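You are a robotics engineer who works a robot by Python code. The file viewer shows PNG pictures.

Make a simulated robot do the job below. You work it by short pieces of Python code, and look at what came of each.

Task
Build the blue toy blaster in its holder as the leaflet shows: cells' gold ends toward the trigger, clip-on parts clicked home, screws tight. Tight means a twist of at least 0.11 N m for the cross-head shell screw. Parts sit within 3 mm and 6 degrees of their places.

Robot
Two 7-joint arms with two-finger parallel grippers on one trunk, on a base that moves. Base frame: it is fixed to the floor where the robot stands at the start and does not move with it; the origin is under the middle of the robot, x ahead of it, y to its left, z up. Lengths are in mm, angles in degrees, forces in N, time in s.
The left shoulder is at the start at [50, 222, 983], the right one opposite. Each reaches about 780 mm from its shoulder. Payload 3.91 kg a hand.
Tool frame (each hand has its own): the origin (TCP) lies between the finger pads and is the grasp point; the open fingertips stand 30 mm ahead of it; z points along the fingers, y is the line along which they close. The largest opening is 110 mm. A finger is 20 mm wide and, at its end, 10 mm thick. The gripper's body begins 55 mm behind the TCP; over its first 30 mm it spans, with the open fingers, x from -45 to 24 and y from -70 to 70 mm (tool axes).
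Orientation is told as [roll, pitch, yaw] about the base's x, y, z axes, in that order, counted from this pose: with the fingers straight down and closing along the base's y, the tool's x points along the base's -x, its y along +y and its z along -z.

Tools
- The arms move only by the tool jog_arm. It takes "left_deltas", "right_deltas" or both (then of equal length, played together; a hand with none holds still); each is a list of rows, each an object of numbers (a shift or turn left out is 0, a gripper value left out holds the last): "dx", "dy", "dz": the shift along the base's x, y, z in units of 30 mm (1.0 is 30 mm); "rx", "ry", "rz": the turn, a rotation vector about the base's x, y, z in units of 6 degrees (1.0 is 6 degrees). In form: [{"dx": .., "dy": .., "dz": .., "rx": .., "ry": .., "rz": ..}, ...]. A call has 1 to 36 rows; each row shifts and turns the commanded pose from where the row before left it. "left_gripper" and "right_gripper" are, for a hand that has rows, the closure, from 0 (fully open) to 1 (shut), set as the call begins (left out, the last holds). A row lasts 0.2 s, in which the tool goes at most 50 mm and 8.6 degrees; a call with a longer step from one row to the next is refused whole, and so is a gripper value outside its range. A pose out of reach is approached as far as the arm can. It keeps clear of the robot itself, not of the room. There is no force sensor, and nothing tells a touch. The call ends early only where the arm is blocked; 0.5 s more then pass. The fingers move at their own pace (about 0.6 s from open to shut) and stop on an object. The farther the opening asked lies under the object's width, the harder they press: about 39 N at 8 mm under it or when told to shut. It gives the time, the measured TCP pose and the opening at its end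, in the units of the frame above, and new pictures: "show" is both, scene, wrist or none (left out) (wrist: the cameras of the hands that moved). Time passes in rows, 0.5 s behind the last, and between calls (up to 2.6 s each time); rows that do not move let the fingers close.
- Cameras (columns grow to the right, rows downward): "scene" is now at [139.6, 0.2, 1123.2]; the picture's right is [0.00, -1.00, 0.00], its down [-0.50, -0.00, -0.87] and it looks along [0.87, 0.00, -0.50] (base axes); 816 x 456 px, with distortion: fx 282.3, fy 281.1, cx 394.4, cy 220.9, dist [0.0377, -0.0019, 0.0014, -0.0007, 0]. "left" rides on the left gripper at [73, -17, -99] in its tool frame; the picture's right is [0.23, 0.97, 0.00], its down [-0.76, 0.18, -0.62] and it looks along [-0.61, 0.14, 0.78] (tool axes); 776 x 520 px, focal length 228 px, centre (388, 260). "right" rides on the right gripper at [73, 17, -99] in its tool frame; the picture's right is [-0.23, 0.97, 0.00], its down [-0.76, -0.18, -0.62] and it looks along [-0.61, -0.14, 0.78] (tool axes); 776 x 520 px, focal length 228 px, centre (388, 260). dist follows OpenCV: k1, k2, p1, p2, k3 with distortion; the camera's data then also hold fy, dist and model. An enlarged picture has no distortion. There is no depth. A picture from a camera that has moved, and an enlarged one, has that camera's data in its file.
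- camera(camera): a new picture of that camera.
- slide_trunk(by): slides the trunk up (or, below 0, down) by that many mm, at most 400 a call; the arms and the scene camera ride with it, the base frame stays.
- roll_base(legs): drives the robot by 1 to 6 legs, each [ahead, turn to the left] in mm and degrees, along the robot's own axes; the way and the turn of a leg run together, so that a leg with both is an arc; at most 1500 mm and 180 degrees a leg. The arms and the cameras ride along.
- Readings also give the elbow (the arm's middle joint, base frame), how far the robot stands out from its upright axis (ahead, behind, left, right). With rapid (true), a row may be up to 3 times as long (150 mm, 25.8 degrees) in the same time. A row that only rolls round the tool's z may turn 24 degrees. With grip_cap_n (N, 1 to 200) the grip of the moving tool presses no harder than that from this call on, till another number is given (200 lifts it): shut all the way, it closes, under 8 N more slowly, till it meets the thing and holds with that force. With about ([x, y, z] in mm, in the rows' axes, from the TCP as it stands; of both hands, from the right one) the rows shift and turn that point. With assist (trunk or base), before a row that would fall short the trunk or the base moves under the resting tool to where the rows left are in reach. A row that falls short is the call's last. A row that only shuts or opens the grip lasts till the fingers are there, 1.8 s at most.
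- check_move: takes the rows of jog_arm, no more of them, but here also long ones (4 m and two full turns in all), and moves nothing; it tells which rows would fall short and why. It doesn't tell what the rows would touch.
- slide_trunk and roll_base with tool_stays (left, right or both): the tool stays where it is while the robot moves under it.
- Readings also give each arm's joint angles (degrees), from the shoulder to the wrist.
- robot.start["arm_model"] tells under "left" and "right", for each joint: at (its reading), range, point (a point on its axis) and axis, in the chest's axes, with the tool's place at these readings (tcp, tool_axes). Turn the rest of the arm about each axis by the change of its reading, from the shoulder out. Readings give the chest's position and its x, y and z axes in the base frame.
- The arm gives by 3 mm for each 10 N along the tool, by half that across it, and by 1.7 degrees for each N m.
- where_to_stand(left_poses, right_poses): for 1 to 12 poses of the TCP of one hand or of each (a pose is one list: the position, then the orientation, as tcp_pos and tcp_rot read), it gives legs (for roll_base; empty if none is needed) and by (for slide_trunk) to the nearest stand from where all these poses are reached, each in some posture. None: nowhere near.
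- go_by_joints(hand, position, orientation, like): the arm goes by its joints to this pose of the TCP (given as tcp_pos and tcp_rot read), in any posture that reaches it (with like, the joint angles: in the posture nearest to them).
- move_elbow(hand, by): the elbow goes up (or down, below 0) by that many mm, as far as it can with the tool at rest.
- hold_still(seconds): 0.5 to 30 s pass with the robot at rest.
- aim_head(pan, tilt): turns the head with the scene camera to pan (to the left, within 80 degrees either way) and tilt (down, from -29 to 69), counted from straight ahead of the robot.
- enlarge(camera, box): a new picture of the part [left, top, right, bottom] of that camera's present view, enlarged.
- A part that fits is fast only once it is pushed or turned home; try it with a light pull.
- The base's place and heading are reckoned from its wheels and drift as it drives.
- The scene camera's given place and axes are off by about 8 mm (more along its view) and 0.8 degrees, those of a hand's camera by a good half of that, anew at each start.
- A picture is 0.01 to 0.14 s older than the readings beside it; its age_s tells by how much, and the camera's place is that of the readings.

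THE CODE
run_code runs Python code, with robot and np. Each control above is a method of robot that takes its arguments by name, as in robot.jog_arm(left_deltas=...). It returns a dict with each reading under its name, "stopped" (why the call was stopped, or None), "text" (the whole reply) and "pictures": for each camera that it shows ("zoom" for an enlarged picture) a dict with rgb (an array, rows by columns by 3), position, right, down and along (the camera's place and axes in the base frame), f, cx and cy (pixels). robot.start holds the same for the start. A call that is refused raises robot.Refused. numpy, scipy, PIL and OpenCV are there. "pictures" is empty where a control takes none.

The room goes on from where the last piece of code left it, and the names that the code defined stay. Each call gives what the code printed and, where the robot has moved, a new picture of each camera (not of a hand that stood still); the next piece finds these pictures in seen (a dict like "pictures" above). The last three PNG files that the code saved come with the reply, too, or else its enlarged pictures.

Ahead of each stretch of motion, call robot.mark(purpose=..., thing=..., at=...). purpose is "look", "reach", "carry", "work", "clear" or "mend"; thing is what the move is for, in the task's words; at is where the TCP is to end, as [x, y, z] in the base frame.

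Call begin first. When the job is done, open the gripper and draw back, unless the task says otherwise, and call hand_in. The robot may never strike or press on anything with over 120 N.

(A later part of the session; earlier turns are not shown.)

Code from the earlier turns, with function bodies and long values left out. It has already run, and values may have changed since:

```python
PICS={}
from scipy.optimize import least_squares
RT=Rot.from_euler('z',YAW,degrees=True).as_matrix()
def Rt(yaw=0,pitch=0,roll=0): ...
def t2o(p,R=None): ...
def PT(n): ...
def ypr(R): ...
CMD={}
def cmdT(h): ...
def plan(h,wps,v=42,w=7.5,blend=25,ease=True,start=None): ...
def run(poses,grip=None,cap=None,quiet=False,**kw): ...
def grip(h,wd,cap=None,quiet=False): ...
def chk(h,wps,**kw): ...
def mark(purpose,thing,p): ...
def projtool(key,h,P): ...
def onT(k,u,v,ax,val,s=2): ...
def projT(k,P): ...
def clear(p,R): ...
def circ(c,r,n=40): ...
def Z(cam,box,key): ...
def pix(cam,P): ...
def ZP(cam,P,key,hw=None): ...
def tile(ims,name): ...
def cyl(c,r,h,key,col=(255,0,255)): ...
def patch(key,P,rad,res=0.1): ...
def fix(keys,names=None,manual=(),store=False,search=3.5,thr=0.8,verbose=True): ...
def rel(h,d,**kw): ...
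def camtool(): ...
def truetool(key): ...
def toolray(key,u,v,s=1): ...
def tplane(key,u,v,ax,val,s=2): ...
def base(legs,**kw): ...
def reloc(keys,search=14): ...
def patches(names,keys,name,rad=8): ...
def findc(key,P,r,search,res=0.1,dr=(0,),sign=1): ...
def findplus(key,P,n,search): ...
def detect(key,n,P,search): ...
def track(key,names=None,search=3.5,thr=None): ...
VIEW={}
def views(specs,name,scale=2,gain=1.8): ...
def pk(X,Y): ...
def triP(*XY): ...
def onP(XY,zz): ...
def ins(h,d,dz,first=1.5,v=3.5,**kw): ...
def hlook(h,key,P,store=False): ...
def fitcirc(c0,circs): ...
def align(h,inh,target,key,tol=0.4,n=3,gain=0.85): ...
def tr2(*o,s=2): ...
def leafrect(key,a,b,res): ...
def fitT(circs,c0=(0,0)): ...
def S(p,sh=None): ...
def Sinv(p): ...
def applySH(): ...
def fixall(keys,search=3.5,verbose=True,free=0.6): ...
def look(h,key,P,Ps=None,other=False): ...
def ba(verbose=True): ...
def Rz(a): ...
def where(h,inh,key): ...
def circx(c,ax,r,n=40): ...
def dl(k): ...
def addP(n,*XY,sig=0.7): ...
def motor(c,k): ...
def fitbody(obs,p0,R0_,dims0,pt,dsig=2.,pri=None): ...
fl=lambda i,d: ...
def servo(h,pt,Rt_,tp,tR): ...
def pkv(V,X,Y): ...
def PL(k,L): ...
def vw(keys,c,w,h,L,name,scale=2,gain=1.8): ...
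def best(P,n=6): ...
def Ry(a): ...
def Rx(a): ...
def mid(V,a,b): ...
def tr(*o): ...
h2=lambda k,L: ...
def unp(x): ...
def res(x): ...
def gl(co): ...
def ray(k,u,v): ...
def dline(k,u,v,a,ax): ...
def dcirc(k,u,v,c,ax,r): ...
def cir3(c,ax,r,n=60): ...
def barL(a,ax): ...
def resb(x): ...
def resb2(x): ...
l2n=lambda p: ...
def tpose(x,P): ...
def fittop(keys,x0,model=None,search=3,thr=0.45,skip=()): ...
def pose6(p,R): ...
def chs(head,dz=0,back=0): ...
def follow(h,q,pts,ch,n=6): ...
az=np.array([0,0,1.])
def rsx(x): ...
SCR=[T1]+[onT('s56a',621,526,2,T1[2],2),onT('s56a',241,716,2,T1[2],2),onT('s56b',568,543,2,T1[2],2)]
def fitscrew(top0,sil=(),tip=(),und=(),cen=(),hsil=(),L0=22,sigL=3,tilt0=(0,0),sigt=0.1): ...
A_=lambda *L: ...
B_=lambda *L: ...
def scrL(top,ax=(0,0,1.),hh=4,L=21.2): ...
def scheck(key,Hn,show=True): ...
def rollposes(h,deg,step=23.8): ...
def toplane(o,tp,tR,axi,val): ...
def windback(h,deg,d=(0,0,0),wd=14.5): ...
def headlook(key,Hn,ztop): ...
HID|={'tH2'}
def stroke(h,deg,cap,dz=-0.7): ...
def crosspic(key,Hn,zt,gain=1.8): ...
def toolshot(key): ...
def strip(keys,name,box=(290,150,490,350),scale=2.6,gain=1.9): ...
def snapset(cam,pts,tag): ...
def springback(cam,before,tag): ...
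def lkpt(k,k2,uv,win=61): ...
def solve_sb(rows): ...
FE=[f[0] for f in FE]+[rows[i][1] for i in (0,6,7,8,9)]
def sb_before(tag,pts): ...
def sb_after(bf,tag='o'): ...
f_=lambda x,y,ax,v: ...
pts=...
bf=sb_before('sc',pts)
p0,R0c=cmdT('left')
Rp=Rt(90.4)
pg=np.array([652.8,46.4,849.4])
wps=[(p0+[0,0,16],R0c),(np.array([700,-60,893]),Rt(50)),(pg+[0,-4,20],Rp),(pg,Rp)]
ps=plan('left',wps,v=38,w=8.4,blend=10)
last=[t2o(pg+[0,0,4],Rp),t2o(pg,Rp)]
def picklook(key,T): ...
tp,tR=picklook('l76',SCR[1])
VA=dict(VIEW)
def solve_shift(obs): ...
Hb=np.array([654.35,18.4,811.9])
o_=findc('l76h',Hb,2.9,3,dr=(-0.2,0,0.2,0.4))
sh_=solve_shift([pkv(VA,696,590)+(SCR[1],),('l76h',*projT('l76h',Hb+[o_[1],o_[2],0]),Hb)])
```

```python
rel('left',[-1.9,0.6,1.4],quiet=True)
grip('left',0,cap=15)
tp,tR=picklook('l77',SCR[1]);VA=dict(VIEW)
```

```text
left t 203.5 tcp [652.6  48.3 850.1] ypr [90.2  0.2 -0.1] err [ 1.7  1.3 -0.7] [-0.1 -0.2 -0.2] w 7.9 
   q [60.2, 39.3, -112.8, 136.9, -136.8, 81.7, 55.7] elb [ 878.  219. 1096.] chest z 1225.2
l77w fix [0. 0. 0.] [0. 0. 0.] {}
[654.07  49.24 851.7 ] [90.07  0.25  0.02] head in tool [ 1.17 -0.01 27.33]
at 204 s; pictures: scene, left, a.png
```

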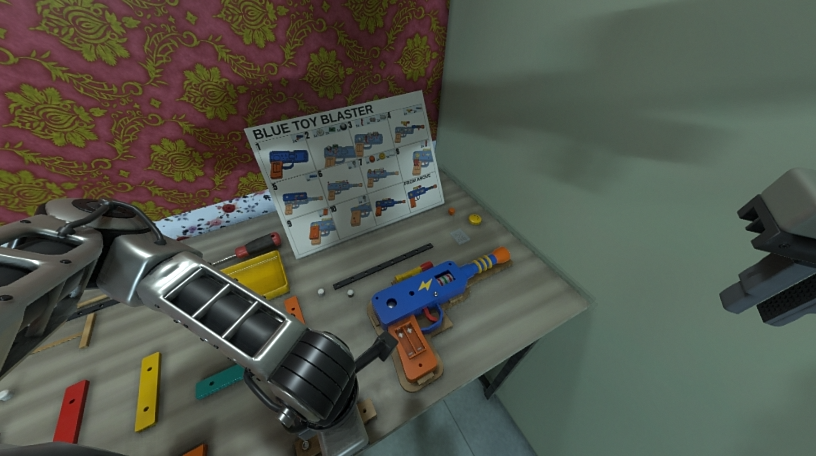

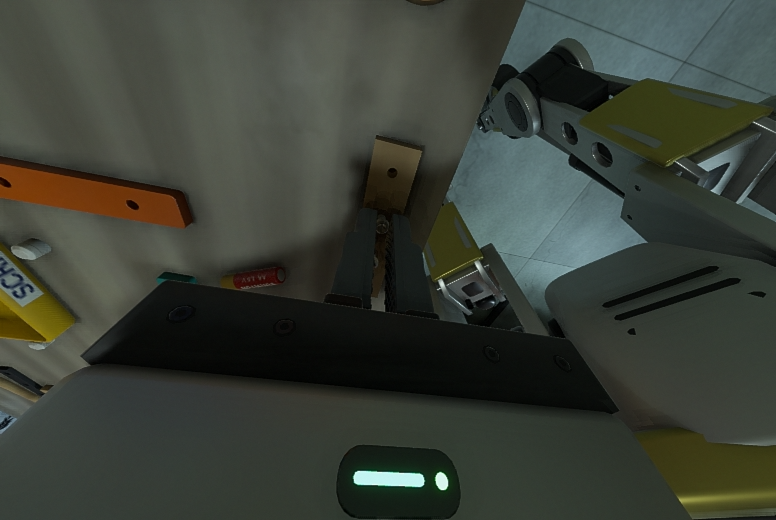

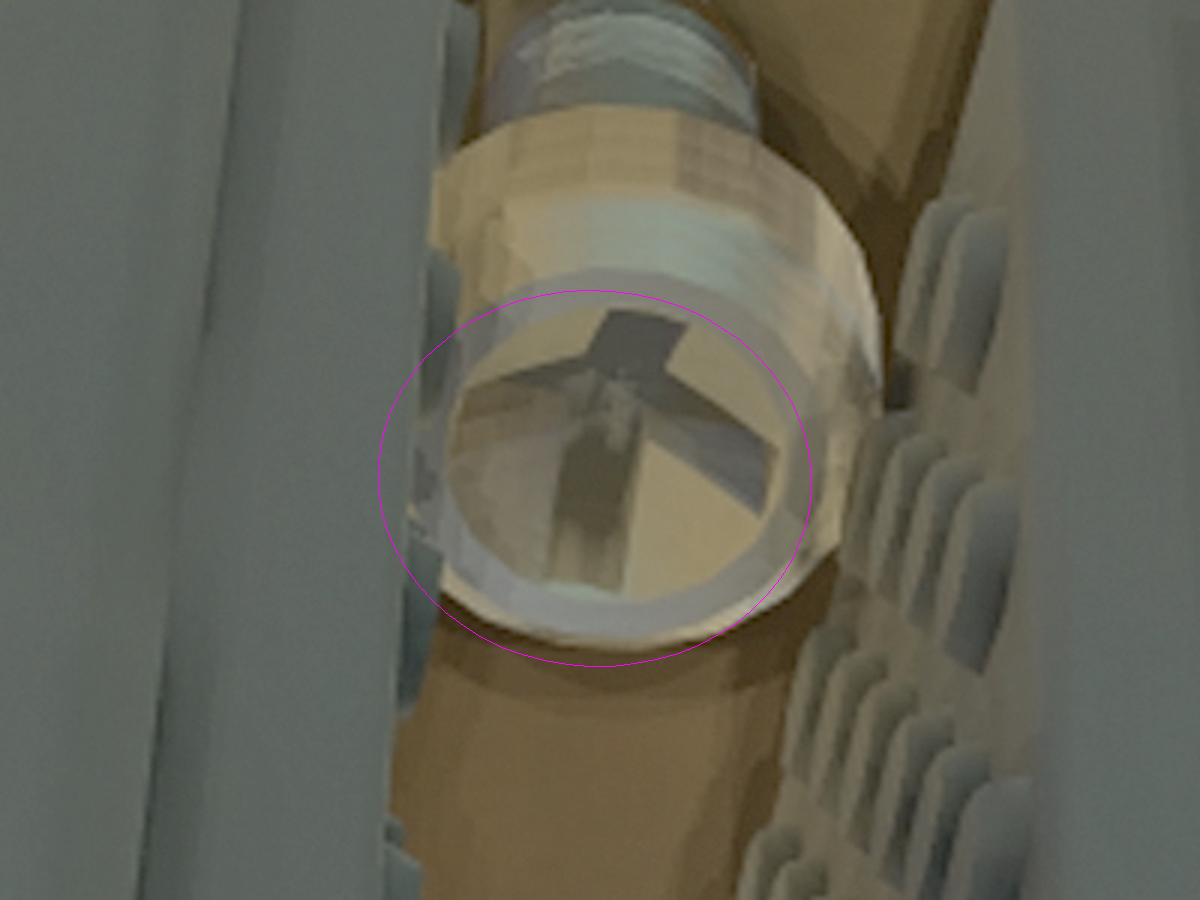

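```python
def carry_screw(Hn,YAW,off=(-1.5,-2.2),up=3.5,first=(4,9,15),via=None):
    p0,R0c=cmdT('left'); H=PT(Hn)
    hov=np.array([H[0]+off[0],H[1]+off[1],H[2]+47.3+up])
    wps=[(p0+[0,0,24],R0c),(p0+[22,-35,56],Rt(108)),(hov+[-6,12,14],Rt(YAW-10)),(hov,Rt(YAW))] if via is None else via(p0,R0c,hov)
    t_=chk('left',wps)['text']
    if 'short' in t_: return None
    mark('carry','screw',hov)
    ps=plan('left',wps,v=40,w=8.4,blend=10)
    pre=[t2o(p0+[0,0,z_],R0c) for z_ in first]
    if via is None: pre+=[t2o(p0+[0,0,24],R0c)]; ps=ps[1:]
    return run({'left':pre+ps+[ps[-1]]})
r=carry_screw('tH3',238)
c=PT('tH3')+[0,0,8]
tp,tR=look('left','l78',c,c,True)
H=PT('tH3'); top=tp+tR@[0,0.2,26]; Lx=[cir3(H,az,2.9)]+scrL(top)
vw(['l78'],c,400,300,Lx,'a.png',scale=3);VA=dict(VIEW)
vw(['l78o','l78s'],c,200,200,Lx,'b.png',scale=4);VB=dict(VIEW)
```

```text
every row is in reach
left t 208.6 tcp [ 804.4 -246.2  892.3] ypr [-122.4   -0.1   -0. ] err [ 2.1  1.8 -0.9] [-0.   0.1 -0.4] w 7.7 
   q [63.9, 3.2, -74.9, 62.4, -119.0, 88.9, 152.9] elb [ 813.   40. 1098.] chest z 1224.9
shell [-0.02 -0.17 -0.46]
  l78w {}
  l78sw {'griphole': 0.07, 'strip3': 0.27, 'ohole': 0.04, 'ohole2': 0.1, 'tH1': 0.08, 'tH3': 0.08, 'tCap': 0.01, 'plusL': 0.05, 'plusR': 0.07}
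  l78ow {'strip3': 0.16, 'strip7': 0.16, 'tH1': 0.08, 'tH3': 0.03, 'tCap': 0.05, 'plusR': 0.09}
true tool [ 804.91 -246.18  893.34] [-122.41   -0.14   -0.1 ]
at 209 s; pictures: scene, left, a.png, b.png
```

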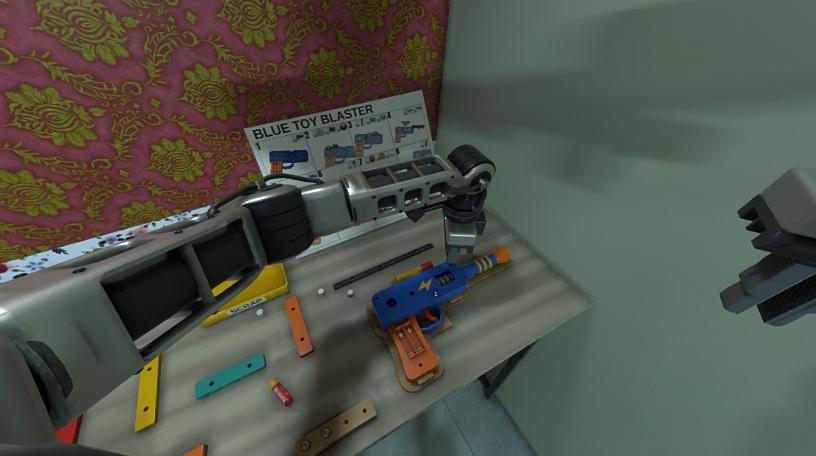

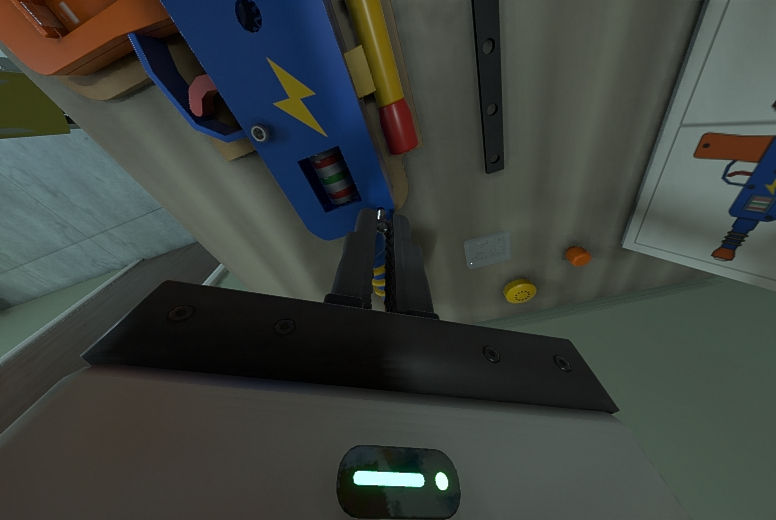

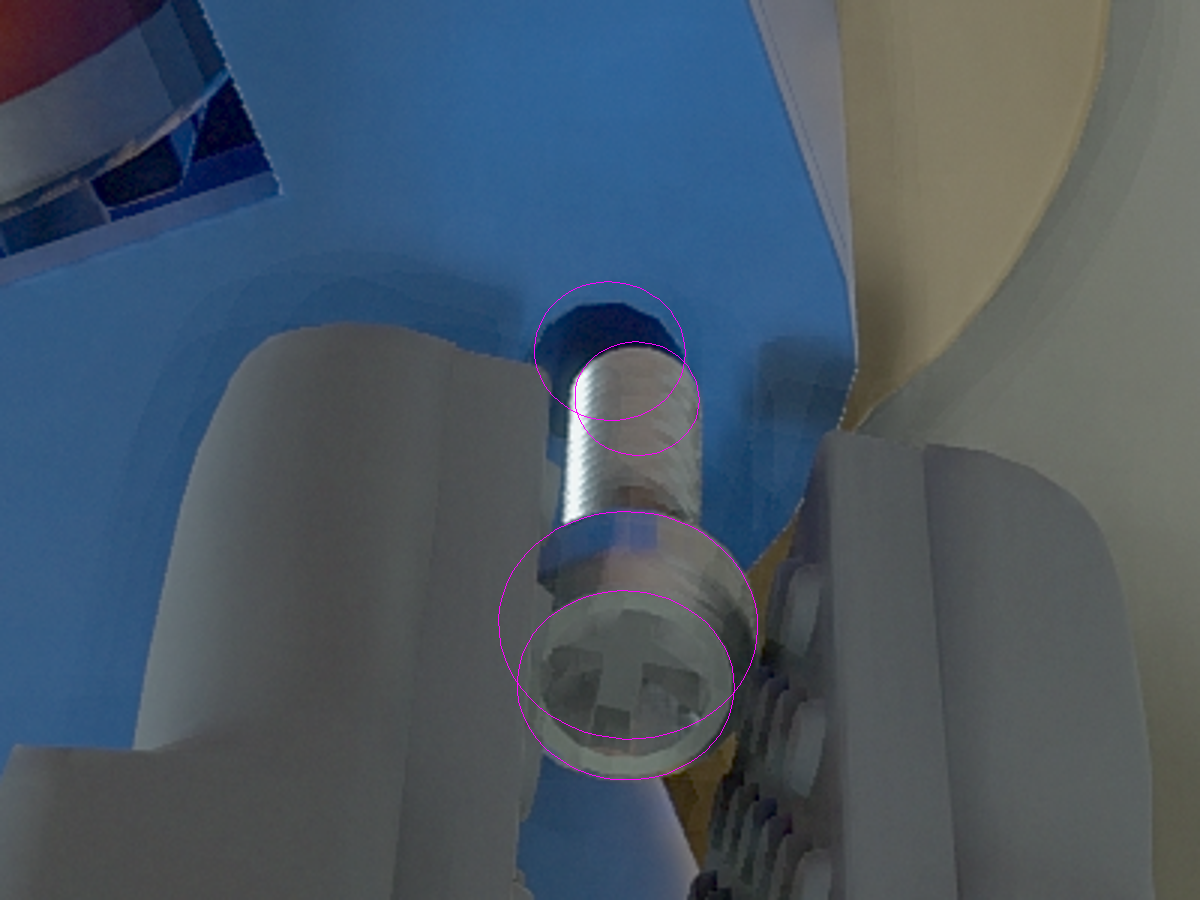

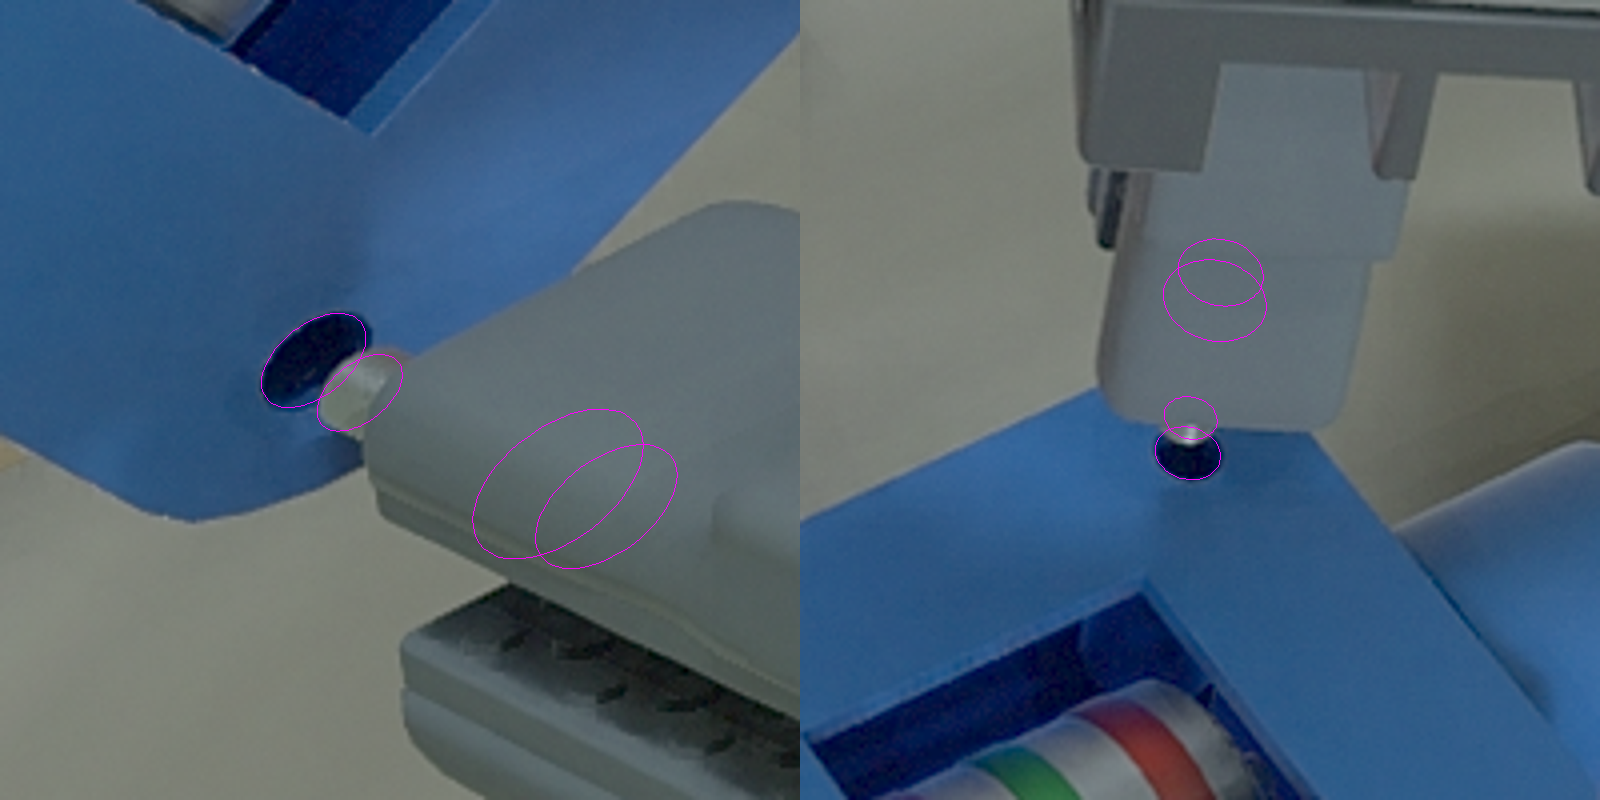

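```python
def shiftcam(key,x):
    g=PICS[key]['grp']
    for k,z in PICS.items():
        if z.get('grp')==g: z['p']=z['p']+RT@x
def circobs(cam,key,P,r_,search=2.5,**kw):
    ZP(cam,P,key); o_=findc(key,P,r_,search,**kw); print(key,np.round(o_,2)); return (key,*projT(key,P+[o_[1],o_[2],0]),P)
M2=PT('tH2')+[0,0,3.95]
ob=[circobs('left','l78m',M2,2.9),circobs('left','l78a',PT('strip1'),3.3),circobs('left','l78b',PT('strip2'),3.3),pkv(VA,609,374)+(H,)]
sh_=solve_shift(ob); shiftcam('l78',sh_); tp,tR=truetool('l78'); print(tp)
top,ax,Ls=fitscrew(tp+tR@[0,0.2,26],sil=A_((569,400),(565,515),(702,410),(700,515))+B_((345,432),(385,348)),tip=A_((590,362),(635,347),(680,362))+B_((320,410),(335,372),(365,351)),
   und=A_((575,520),(630,511),(700,527)),cen=A_((625,684)),L0=21.2,sigL=0.1)
topin=tR.T@(top-tp); axin=tR.T@ax; tipin=topin-axin*Ls
print('hole',H,'in tool: top',topin,'axis',axin)
Lx=[cir3(H,az,2.9)]+scrL(top,ax)
views([('l78',c,270,270,PL('l78',Lx)),('l78o',c,270,270,PL('l78o',Lx))],'a.png',3)
```

```text
l78m [ 0.49 -0.6  -0.8   2.9 ]
l78a [ 0.3 -0.2 -1.1  3.3]
l78b [ 0.26 -0.2  -1.    3.3 ]
shift [ 0.36  0.84 -0.42] res [ 0.4  0.2 -0.2 -0.7 -0.2 -0.7  0.   1.3]
[ 805.27 -245.35  892.93]
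top [ 805.35 -245.51  866.65] tilt [0.35 1.04] L 21.2 r 2.49 tip [ 805.22 -245.89  845.45] res [ 1.  -0.3 -0.4 -0.5  0.7 -2.4  1.6  0.7  0.8  0.2  0.7  0.8  0.2  0.3  0.8  0.3 -0.1]
hole [ 804.   -245.87  842.4 ] in tool: top [-0.02  0.19 26.28] axis [ 0.02 -0.01 -1.  ]
at 209 s; pictures: a.png
```

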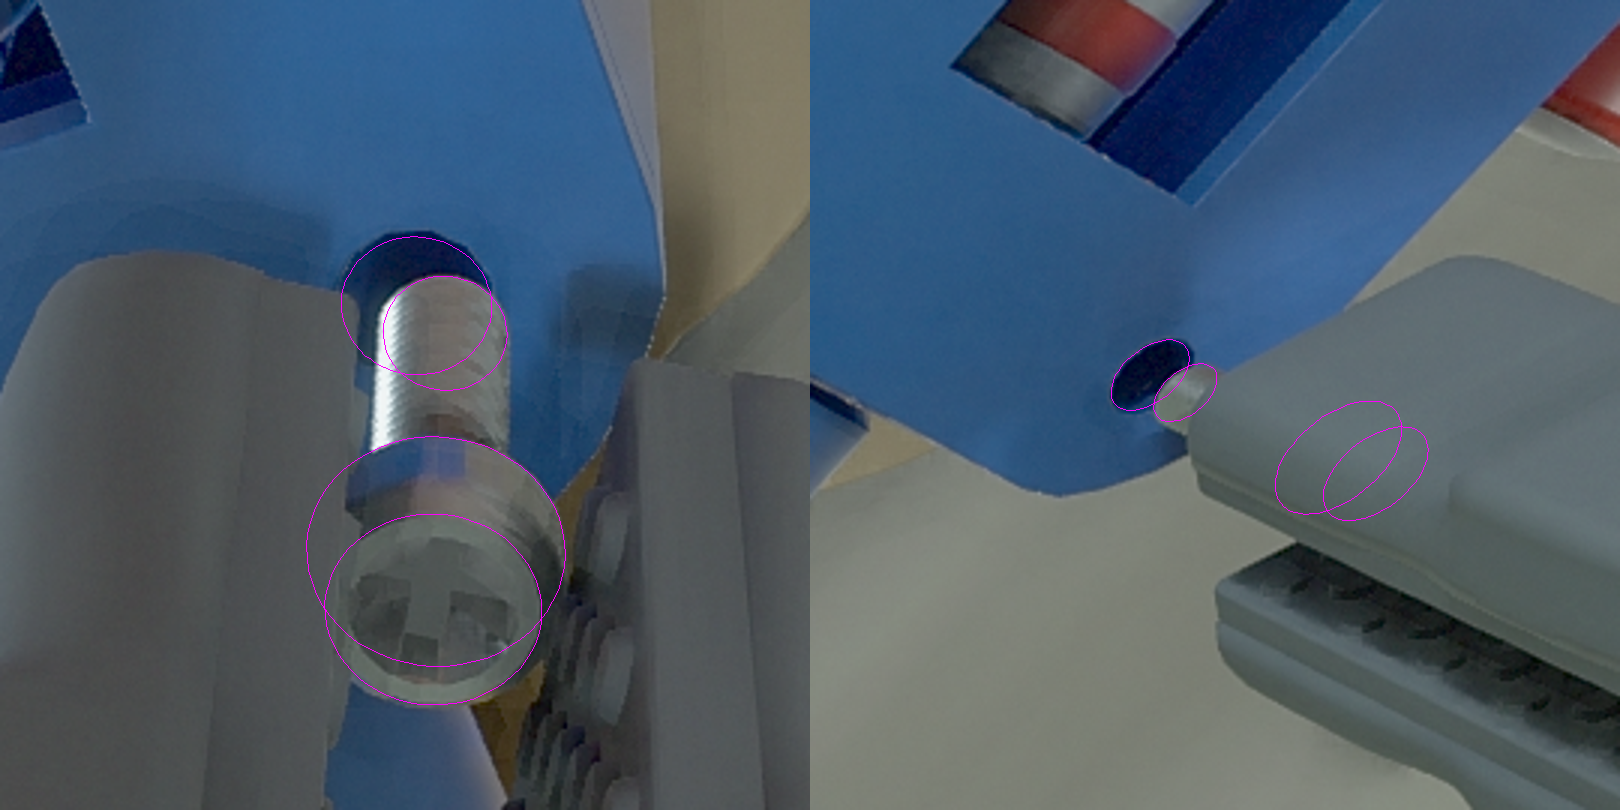

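```python
r=ins('left',[-1.15,0.0],-5.8,first=1.2,v=2.2)
def lfix(key,marks):
    ob=[]
    for i,(P,r_) in enumerate(marks):
        uv=pix('left',P)
        if not(15<uv[0]<761 and 12<uv[1]<300): continue
        k=key+'m%d'%i; ZP('left',P,k); o_=findc(k,P,r_,2.5)
        if o_[0]>0.24 and max(abs(o_[1]),abs(o_[2]))<2.4: ob.append((k,*projT(k,P+[o_[1],o_[2],0]),P))
    print([o[0] for o in ob]); sh_=solve_shift(ob); shiftcam(key,sh_); tp,tR=truetool(key); print('true tool',tp); return tp,tR
def scheck(key,Hn,marks=None):
    c=PT(Hn)+[0,0,4]
    tp,tR=look('left',key,c,c,True); H=PT(Hn)
    if marks: tp,tR=lfix(key,marks())
    Lx=[cir3(H,az,2.9)]+scrL(tp+tR@topin,tR@axin)
    print('tip',tp+tR@tipin,'top',tp+tR@topin,'hole',H)
    views([(key,c,270,270,PL(key,Lx)),(key+'o',c,270,270,PL(key+'o',Lx))],'a.png',3)
    return tp,tR
MK=lambda:[(PT('tH2')+[0,0,3.95],2.9),(PT('strip1'),3.3),(PT('strip2'),3.3),(PT('strip3'),3.3)]
tp,tR=scheck('l79','tH3',MK);VA=dict(VIEW)
```

```text
left t 209.8 tcp [ 804.  -247.4  886.5] ypr [-122.4   -0.1   -0.1] err [ 2.9  0.6 -0.9] [-0.1  0.1 -0.4] w 7.7 
   q [63.4, 2.9, -75.2, 61.7, -119.3, 88.2, 152.7] elb [ 811.   41. 1092.] chest z 1224.9
shell [-0.08 -0.14 -0.47]
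  l79w {}
  l79sw {'griphole': 0.08, 'ohole': 0.08, 'ohole2': 0.05, 'tH1': 0.05, 'tCap': 0.03, 'plusL': 0.09, 'plusR': 0.07}
  l79ow {'strip3': 0.08, 'strip7': 0.06, 'tH1': 0.02, 'tCap': 0.05, 'plusR': 0.01}
true tool [ 802.95 -245.93  887.75] [-122.56   -0.19   -0.09]
['l79m0', 'l79m1', 'l79m2', 'l79m3']
shift [ 1.38  0.43 -0.71] res [ 0.2  1.3  0.6 -0.8 -0.3 -0.  -0.3 -0.5]
true tool [ 804.33 -245.5   887.03]
tip [ 804.25 -246.03  839.56] top [ 804.4  -245.65  860.75] hole [ 803.94 -245.83  842.4 ]
at 210 s; pictures: scene, left, a.png
```

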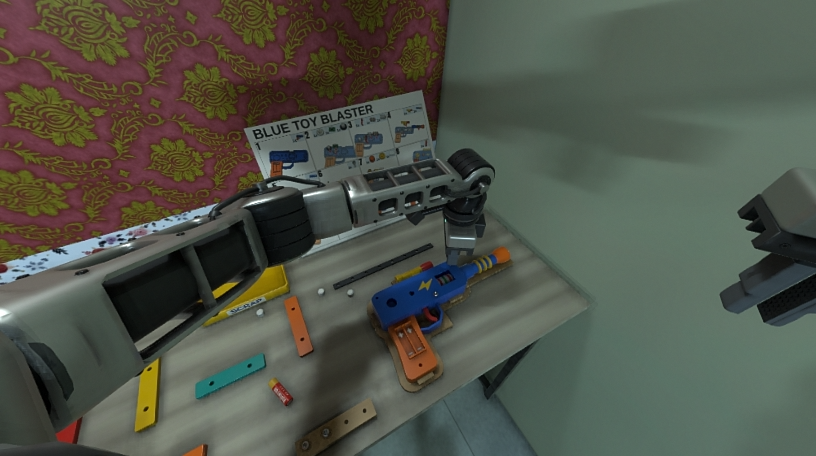

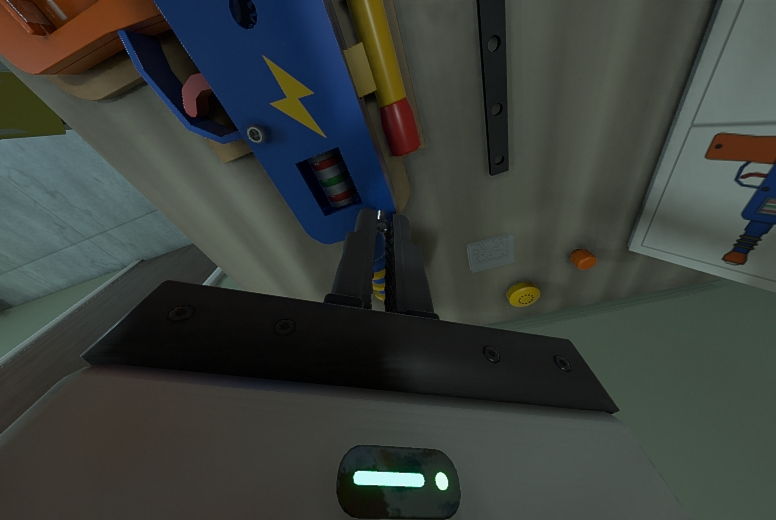

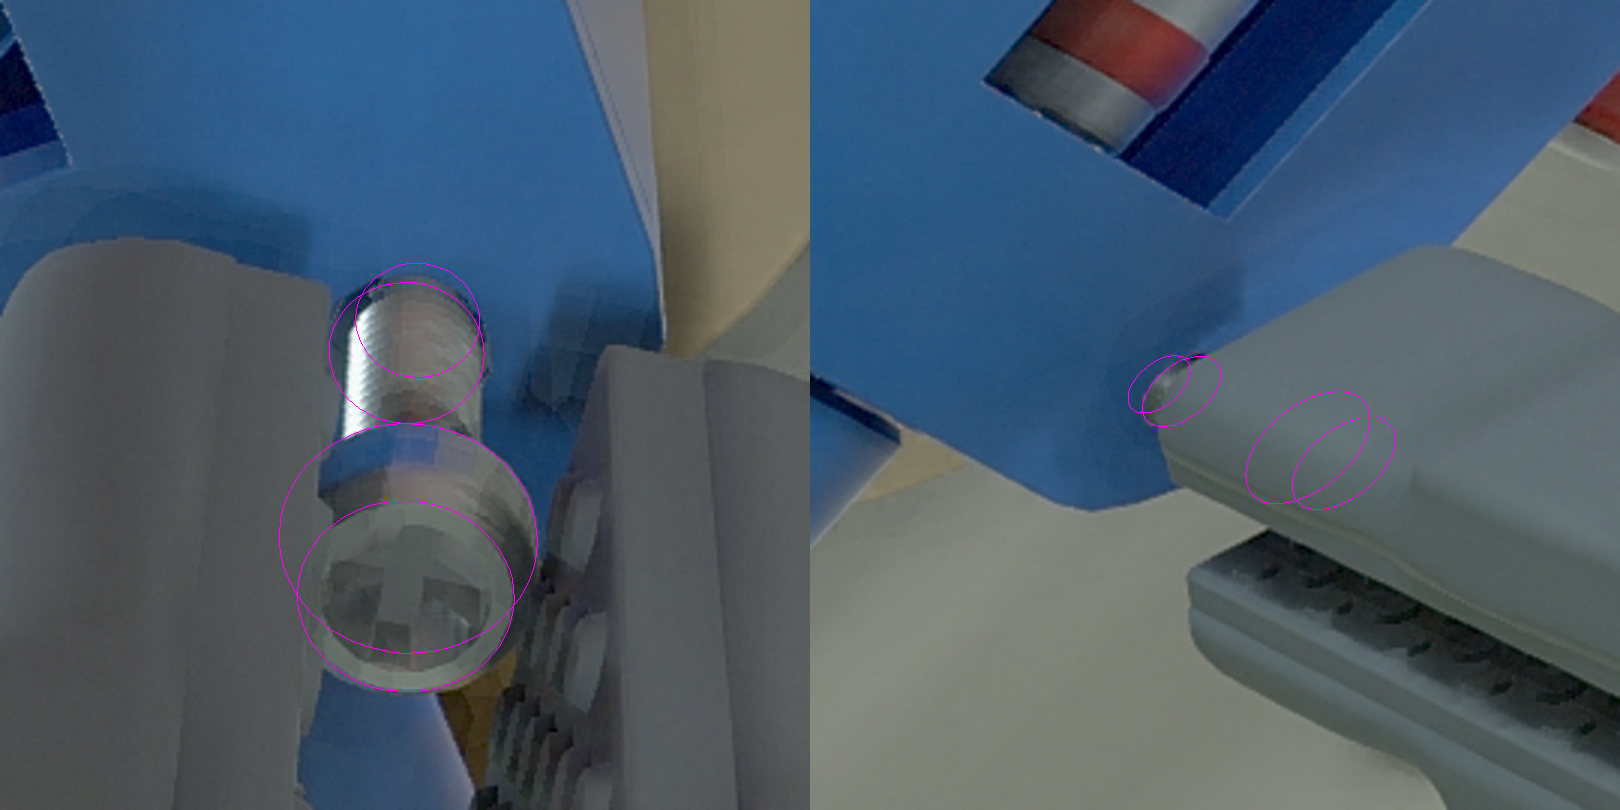

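```python
toolshot('u0'); z0c=cmdT('left')[0][2]; z0t=tp[2]
mark('work','screw',cmdT('left')[0]+[0,0,-11.3])
r=ins('left',[-0.3,0.0],-17.3,first=2.0,v=3.0)
toolshot('u1')
tp,tR=scheck('l80','tH3',MK);VA=dict(VIEW)
print('commanded',cmdT('left')[0][2]-z0c,'moved',tp[2]-z0t)
strip(['u0','u1'],'b.png',box=(240,110,520,390))
```

```text
left t 211.5 tcp [ 803.6 -247.3  876.6] ypr [-122.4    0.    -0.1] err [2.7 0.7 6.5] [-0.1 -0.  -0.4] w 7.7 
   q [62.6, 2.3, -75.7, 60.0, -119.9, 86.7, 152.0] elb [ 809.   41. 1090.] chest z 1224.2
shell [-0.09 -0.12 -0.55]
  l80w {}
  l80sw {'griphole': 0.07, 'ohole': 0.08, 'ohole2': 0.05, 'tH1': 0.1, 'tCap': 0.07, 'plusL': 0.02, 'plusR': 0.08}
  l80ow {'strip3': 0.11, 'strip7': 0.06, 'tH1': 0.07, 'tCap': 0.1, 'plusR': 0.09}
true tool [ 803.94 -246.03  875.68] [-122.4     0.04   -0.11]
['l80m0', 'l80m1', 'l80m2', 'l80m3']
shift [-0.31  0.54  0.53] res [-0.2 -0.6  0.   0.1  0.   0.2  0.1  0.3]
true tool [ 803.64 -245.49  876.22]
tip [ 803.74 -246.05  828.74] top [ 803.8  -245.66  849.94] hole [ 803.79 -245.86  842.4 ]
commanded -17.299999999999955 moved -10.817118303104394
at 212 s; pictures: scene, left, a.png, b.png
```

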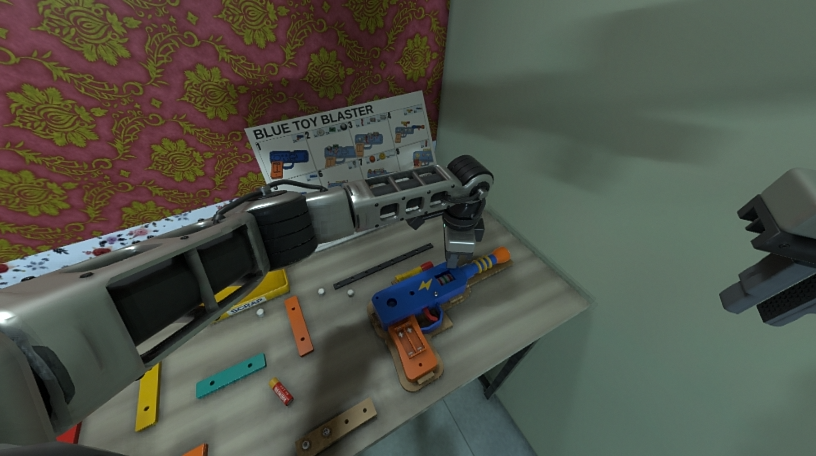

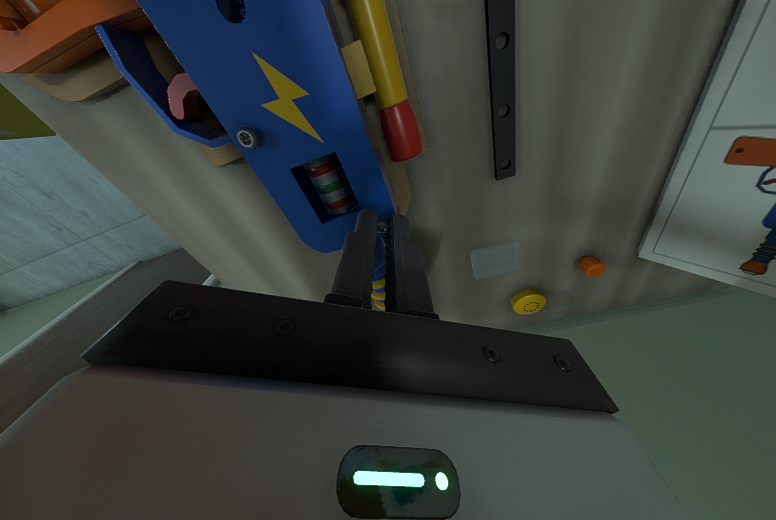

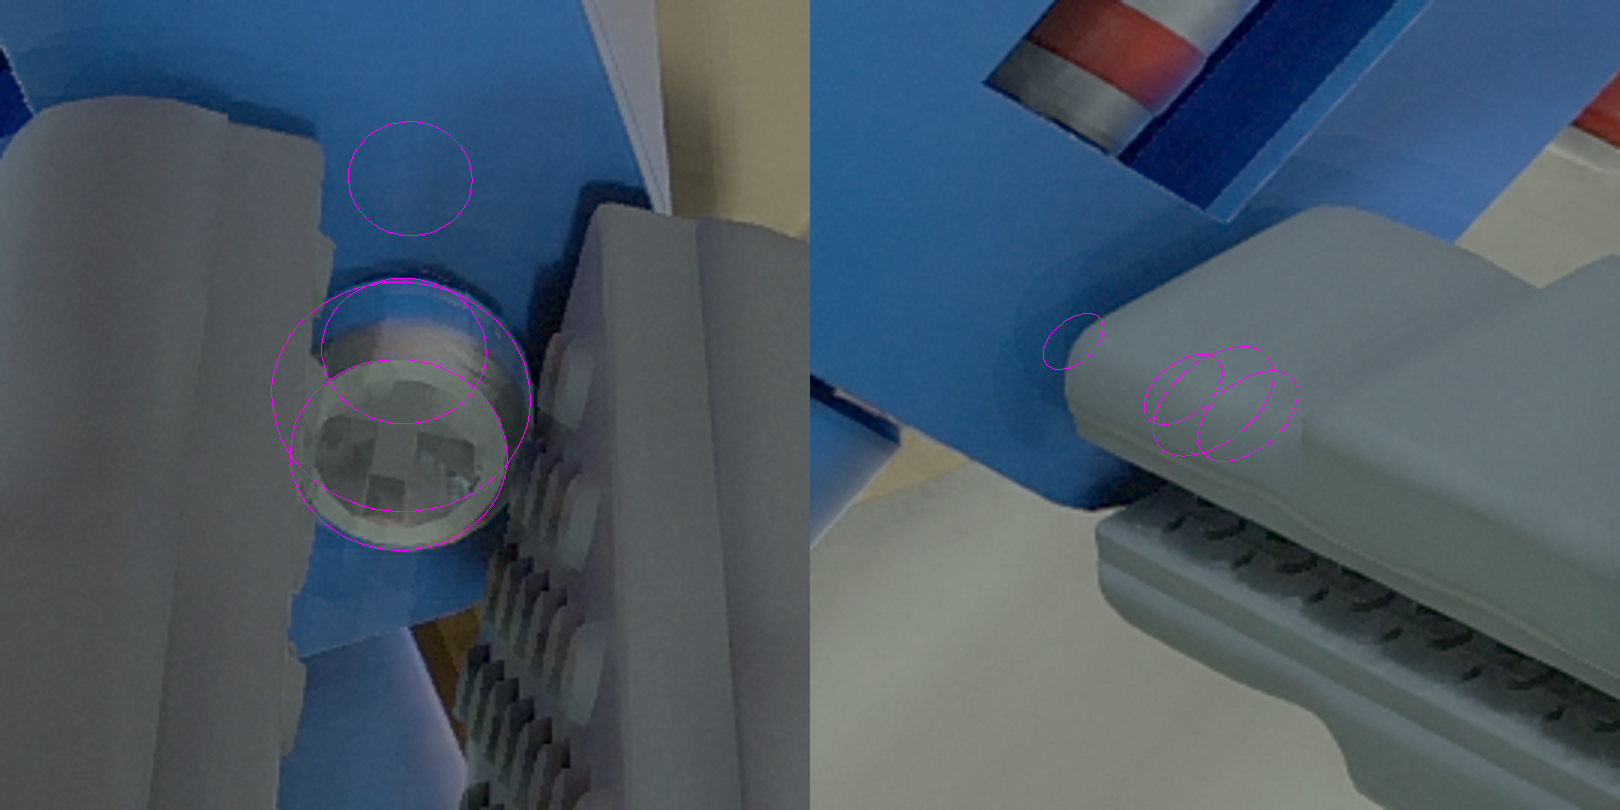

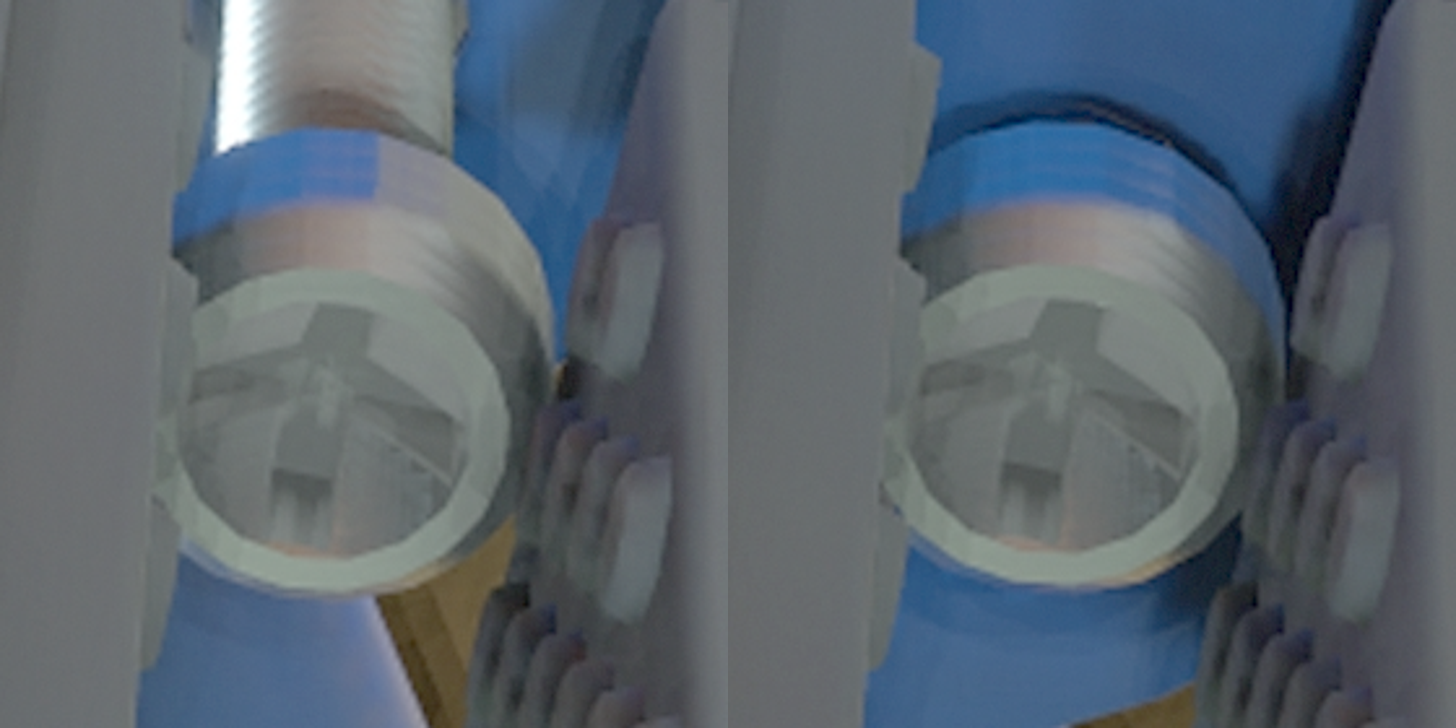

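```python
p0,R0c=cmdT('left')
p,R=CMD['left']; p2=p+[0,0,875.2-p0[2]]
r=run({'left':[(p2,R)]+[(p2,RR) for _,RR in rollposes('left',320)]})
print(r['stopped'])
r=windback('left',320,(0,0,0.3))
print(r['stopped'],r["left joints allow a turn about the tool's z of"])
HID|={'tH3'}
def headlook(key,Hn,ztop,marks=None):
    c=PT(Hn)+[0,0,4]
    tp,tR=look('left',key,c,c,True); H=PT(Hn); top=np.r_[H[:2],ztop]
    if marks: tp,tR=lfix(key,marks())
    Lx=scrL(top)[:2]
    views([(key,c,200,200,PL(key,Lx)),(key+'o',c,200,200,PL(key+'o',Lx))],'a.png',4)
    o_=findc(key,top,2.9,1.5); d=RT.T@PICS[key]['p']-top; dz=-(o_[1]*d[0]+o_[2]*d[1])/(d[0]**2+d[1]**2)*d[2]
    print('hole',H,'in tool',tR.T@(top-tp),'ring',np.round(o_,2),'head top about',round(ztop+dz,2))
    return tp,tR
tp,tR=headlook('l81','tH3',849.0,MK);VA=dict(VIEW)
```

```text
left t 215.0 tcp [ 802.3 -246.3  875.5] ypr [-82.5   0.1  -0.3] err [1.4 1.7 0.3] [-0.3 -0.1 -0.5] w 7.7 
   q [75.5, 3.2, -99.3, 60.8, -98.4, 74.0, -163.2] elb [ 830.   35. 1145.] chest z 1223.3
None
left t 218.9 tcp [ 802.1 -246.7  875.5] ypr [-122.1    0.    -0.1] err [1.2 1.3 0. ] [-0.1 -0.  -0.1] w 14.9 
   q [63.3, 2.6, -77.2, 60.3, -118.6, 85.9, 153.0] elb [ 813.   43. 1095.] chest z 1223.8
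None [330.0, -20.0]
shell [-0.01 -0.04 -0.55]
  l81w {}
  l81sw {'griphole': 0.07, 'ohole': 0.03, 'ohole2': 0.06, 'tH1': 0.05, 'tCap': 0.07, 'plusL': 0.08, 'plusR': 0.08}
  l81ow {'strip3': 0.17, 'strip7': 0.04, 'tH1': 0.08, 'tCap': 0.12, 'plusR': 0.07}
true tool [ 804.78 -245.76  874.4 ] [-122.13   -0.03   -0.1 ]
['l81m0', 'l81m1', 'l81m2', 'l81m3']
shift [-1.07  0.04  1.3 ] res [-0.1  0.7  0.6 -0.4 -0.2 -0.5 -0.3  0.1]
true tool [ 803.71 -245.71  875.7 ]
hole [ 803.86 -245.78  842.4 ] in tool [ 0.07  0.15 26.7 ] ring [0.42 0.   0.2  2.9 ] head top about 848.68
at 219 s; pictures: scene, left, a.png
```

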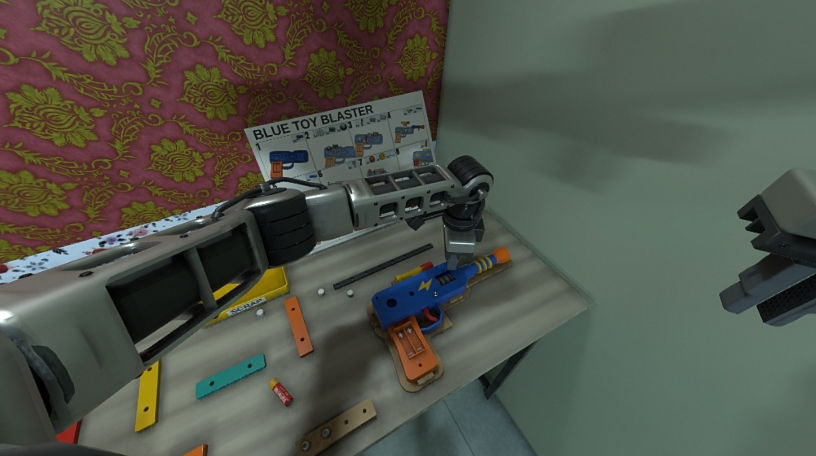

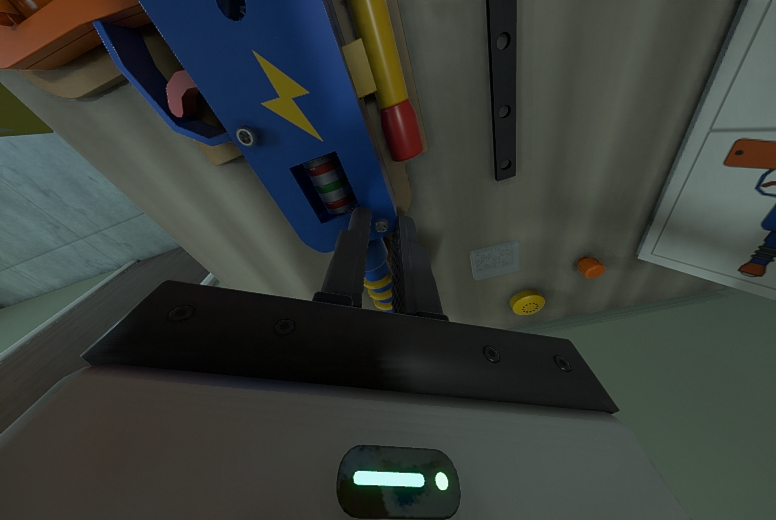

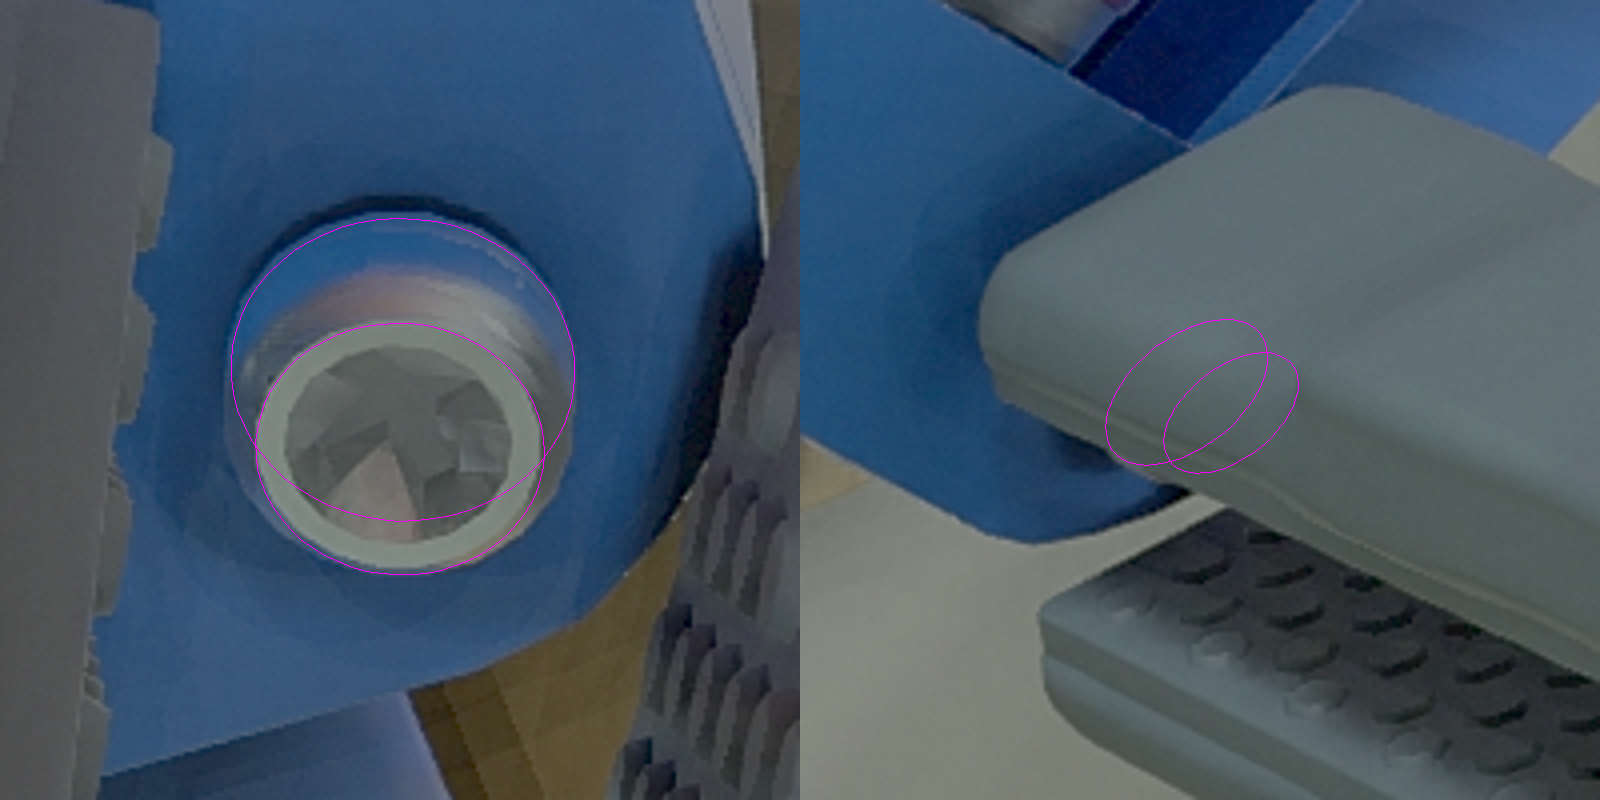

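```python
for i,(dzs,dzb,back) in enumerate([(-0.7,-0.6,320),(-0.6,0,320),(-0.5,0.1,250)]):
    r=stroke('left',320,18,dz=dzs)
    if r['stopped']: print(r['text']); break
    r=windback('left',back,(0,0,dzb))
    if r['stopped']: print(r['text']); break
tp,tR=headlook('l82','tH3',846.6,MK);VA=dict(VIEW)
```

```text
left t 222.8 tcp [ 802.8 -246.6  875.5] ypr [-82.6   0.1  -0.1] err [1.9 1.4 0.7] [-0.1 -0.1 -0.6] w 7.4 
   q [75.6, 2.9, -99.7, 60.4, -97.9, 73.9, -163.4] elb [ 827.   31. 1148.] chest z 1223.6
left t 226.7 tcp [ 802.1 -247.5  873.9] ypr [-122.    -0.    -0.2] err [ 1.2  0.5 -0.3] [-0.2  0.  -0. ] w 14.1 
   q [63.5, 2.5, -77.9, 60.1, -118.2, 85.5, 153.2] elb [ 812.   39. 1093.] chest z 1223.3
left t 230.8 tcp [ 803.7 -246.3  874.2] ypr [-82.6   0.1  -0.2] err [2.9 1.8 0.6] [-0.2 -0.1 -0.6] w 7.9 
   q [75.6, 3.0, -99.9, 60.4, -97.9, 73.6, -163.3] elb [ 826.   29. 1149.] chest z 1223.3
left t 234.8 tcp [ 801.4 -247.2  872.3] ypr [-122.2    0.2   -0.1] err [ 0.5  0.8 -1.3] [-0.1 -0.2 -0.2] w 14.8 
   q [64.5, 2.7, -79.6, 60.2, -116.5, 84.7, 153.5] elb [ 814.   39. 1098.] chest z 1223.4
left t 238.7 tcp [ 804.5 -247.7  872.7] ypr [-82.4   0.3  -0.1] err [ 3.7  0.3 -0.4] [-0.1 -0.3 -0.4] w 8.0 
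   q [75.8, 2.6, -100.3, 59.9, -97.5, 73.6, -163.3] elb [ 826.   27. 1146.] chest z 1223.4
left t 242.1 tcp [ 802.7 -248.   873.3] ypr [167.9   0.    0.2] err [1.9 0.  0.1] [ 0.2 -0.  -0.1] w 14.0 
   q [68.0, 3.0, -86.2, 59.7, -110.4, 81.4, 84.8] elb [ 817.   36. 1112.] chest z 1224.0
shell [-0.33  0.82 -0.18]
  l82w {}
  l82sw {'griphole': 0.05, 'ohole': 0.05, 'ohole2': 0.06, 'tH1': 0.06, 'tCap': 0.06, 'plusL': 0.09, 'plusR': 0.07}
  l82ow {'strip3': 0.13, 'strip7': 0.07, 'tH1': 0.06, 'tCap': 0.05, 'plusR': 0.08}
true tool [ 803.73 -246.4   872.85] [167.9    0.     0.24]
['l82m0', 'l82m3']
shift [ 0.48 -0.12  0.06] res [-1.3  0.1  1.  -0.1]
true tool [ 804.22 -246.52  872.91]
hole [ 804.17 -244.71  842.4 ] in tool [-0.4  -1.65 26.31] ring [ 0.34  0.   -0.1   2.9 ] head top about 846.59
at 242 s; pictures: scene, left, a.png
```

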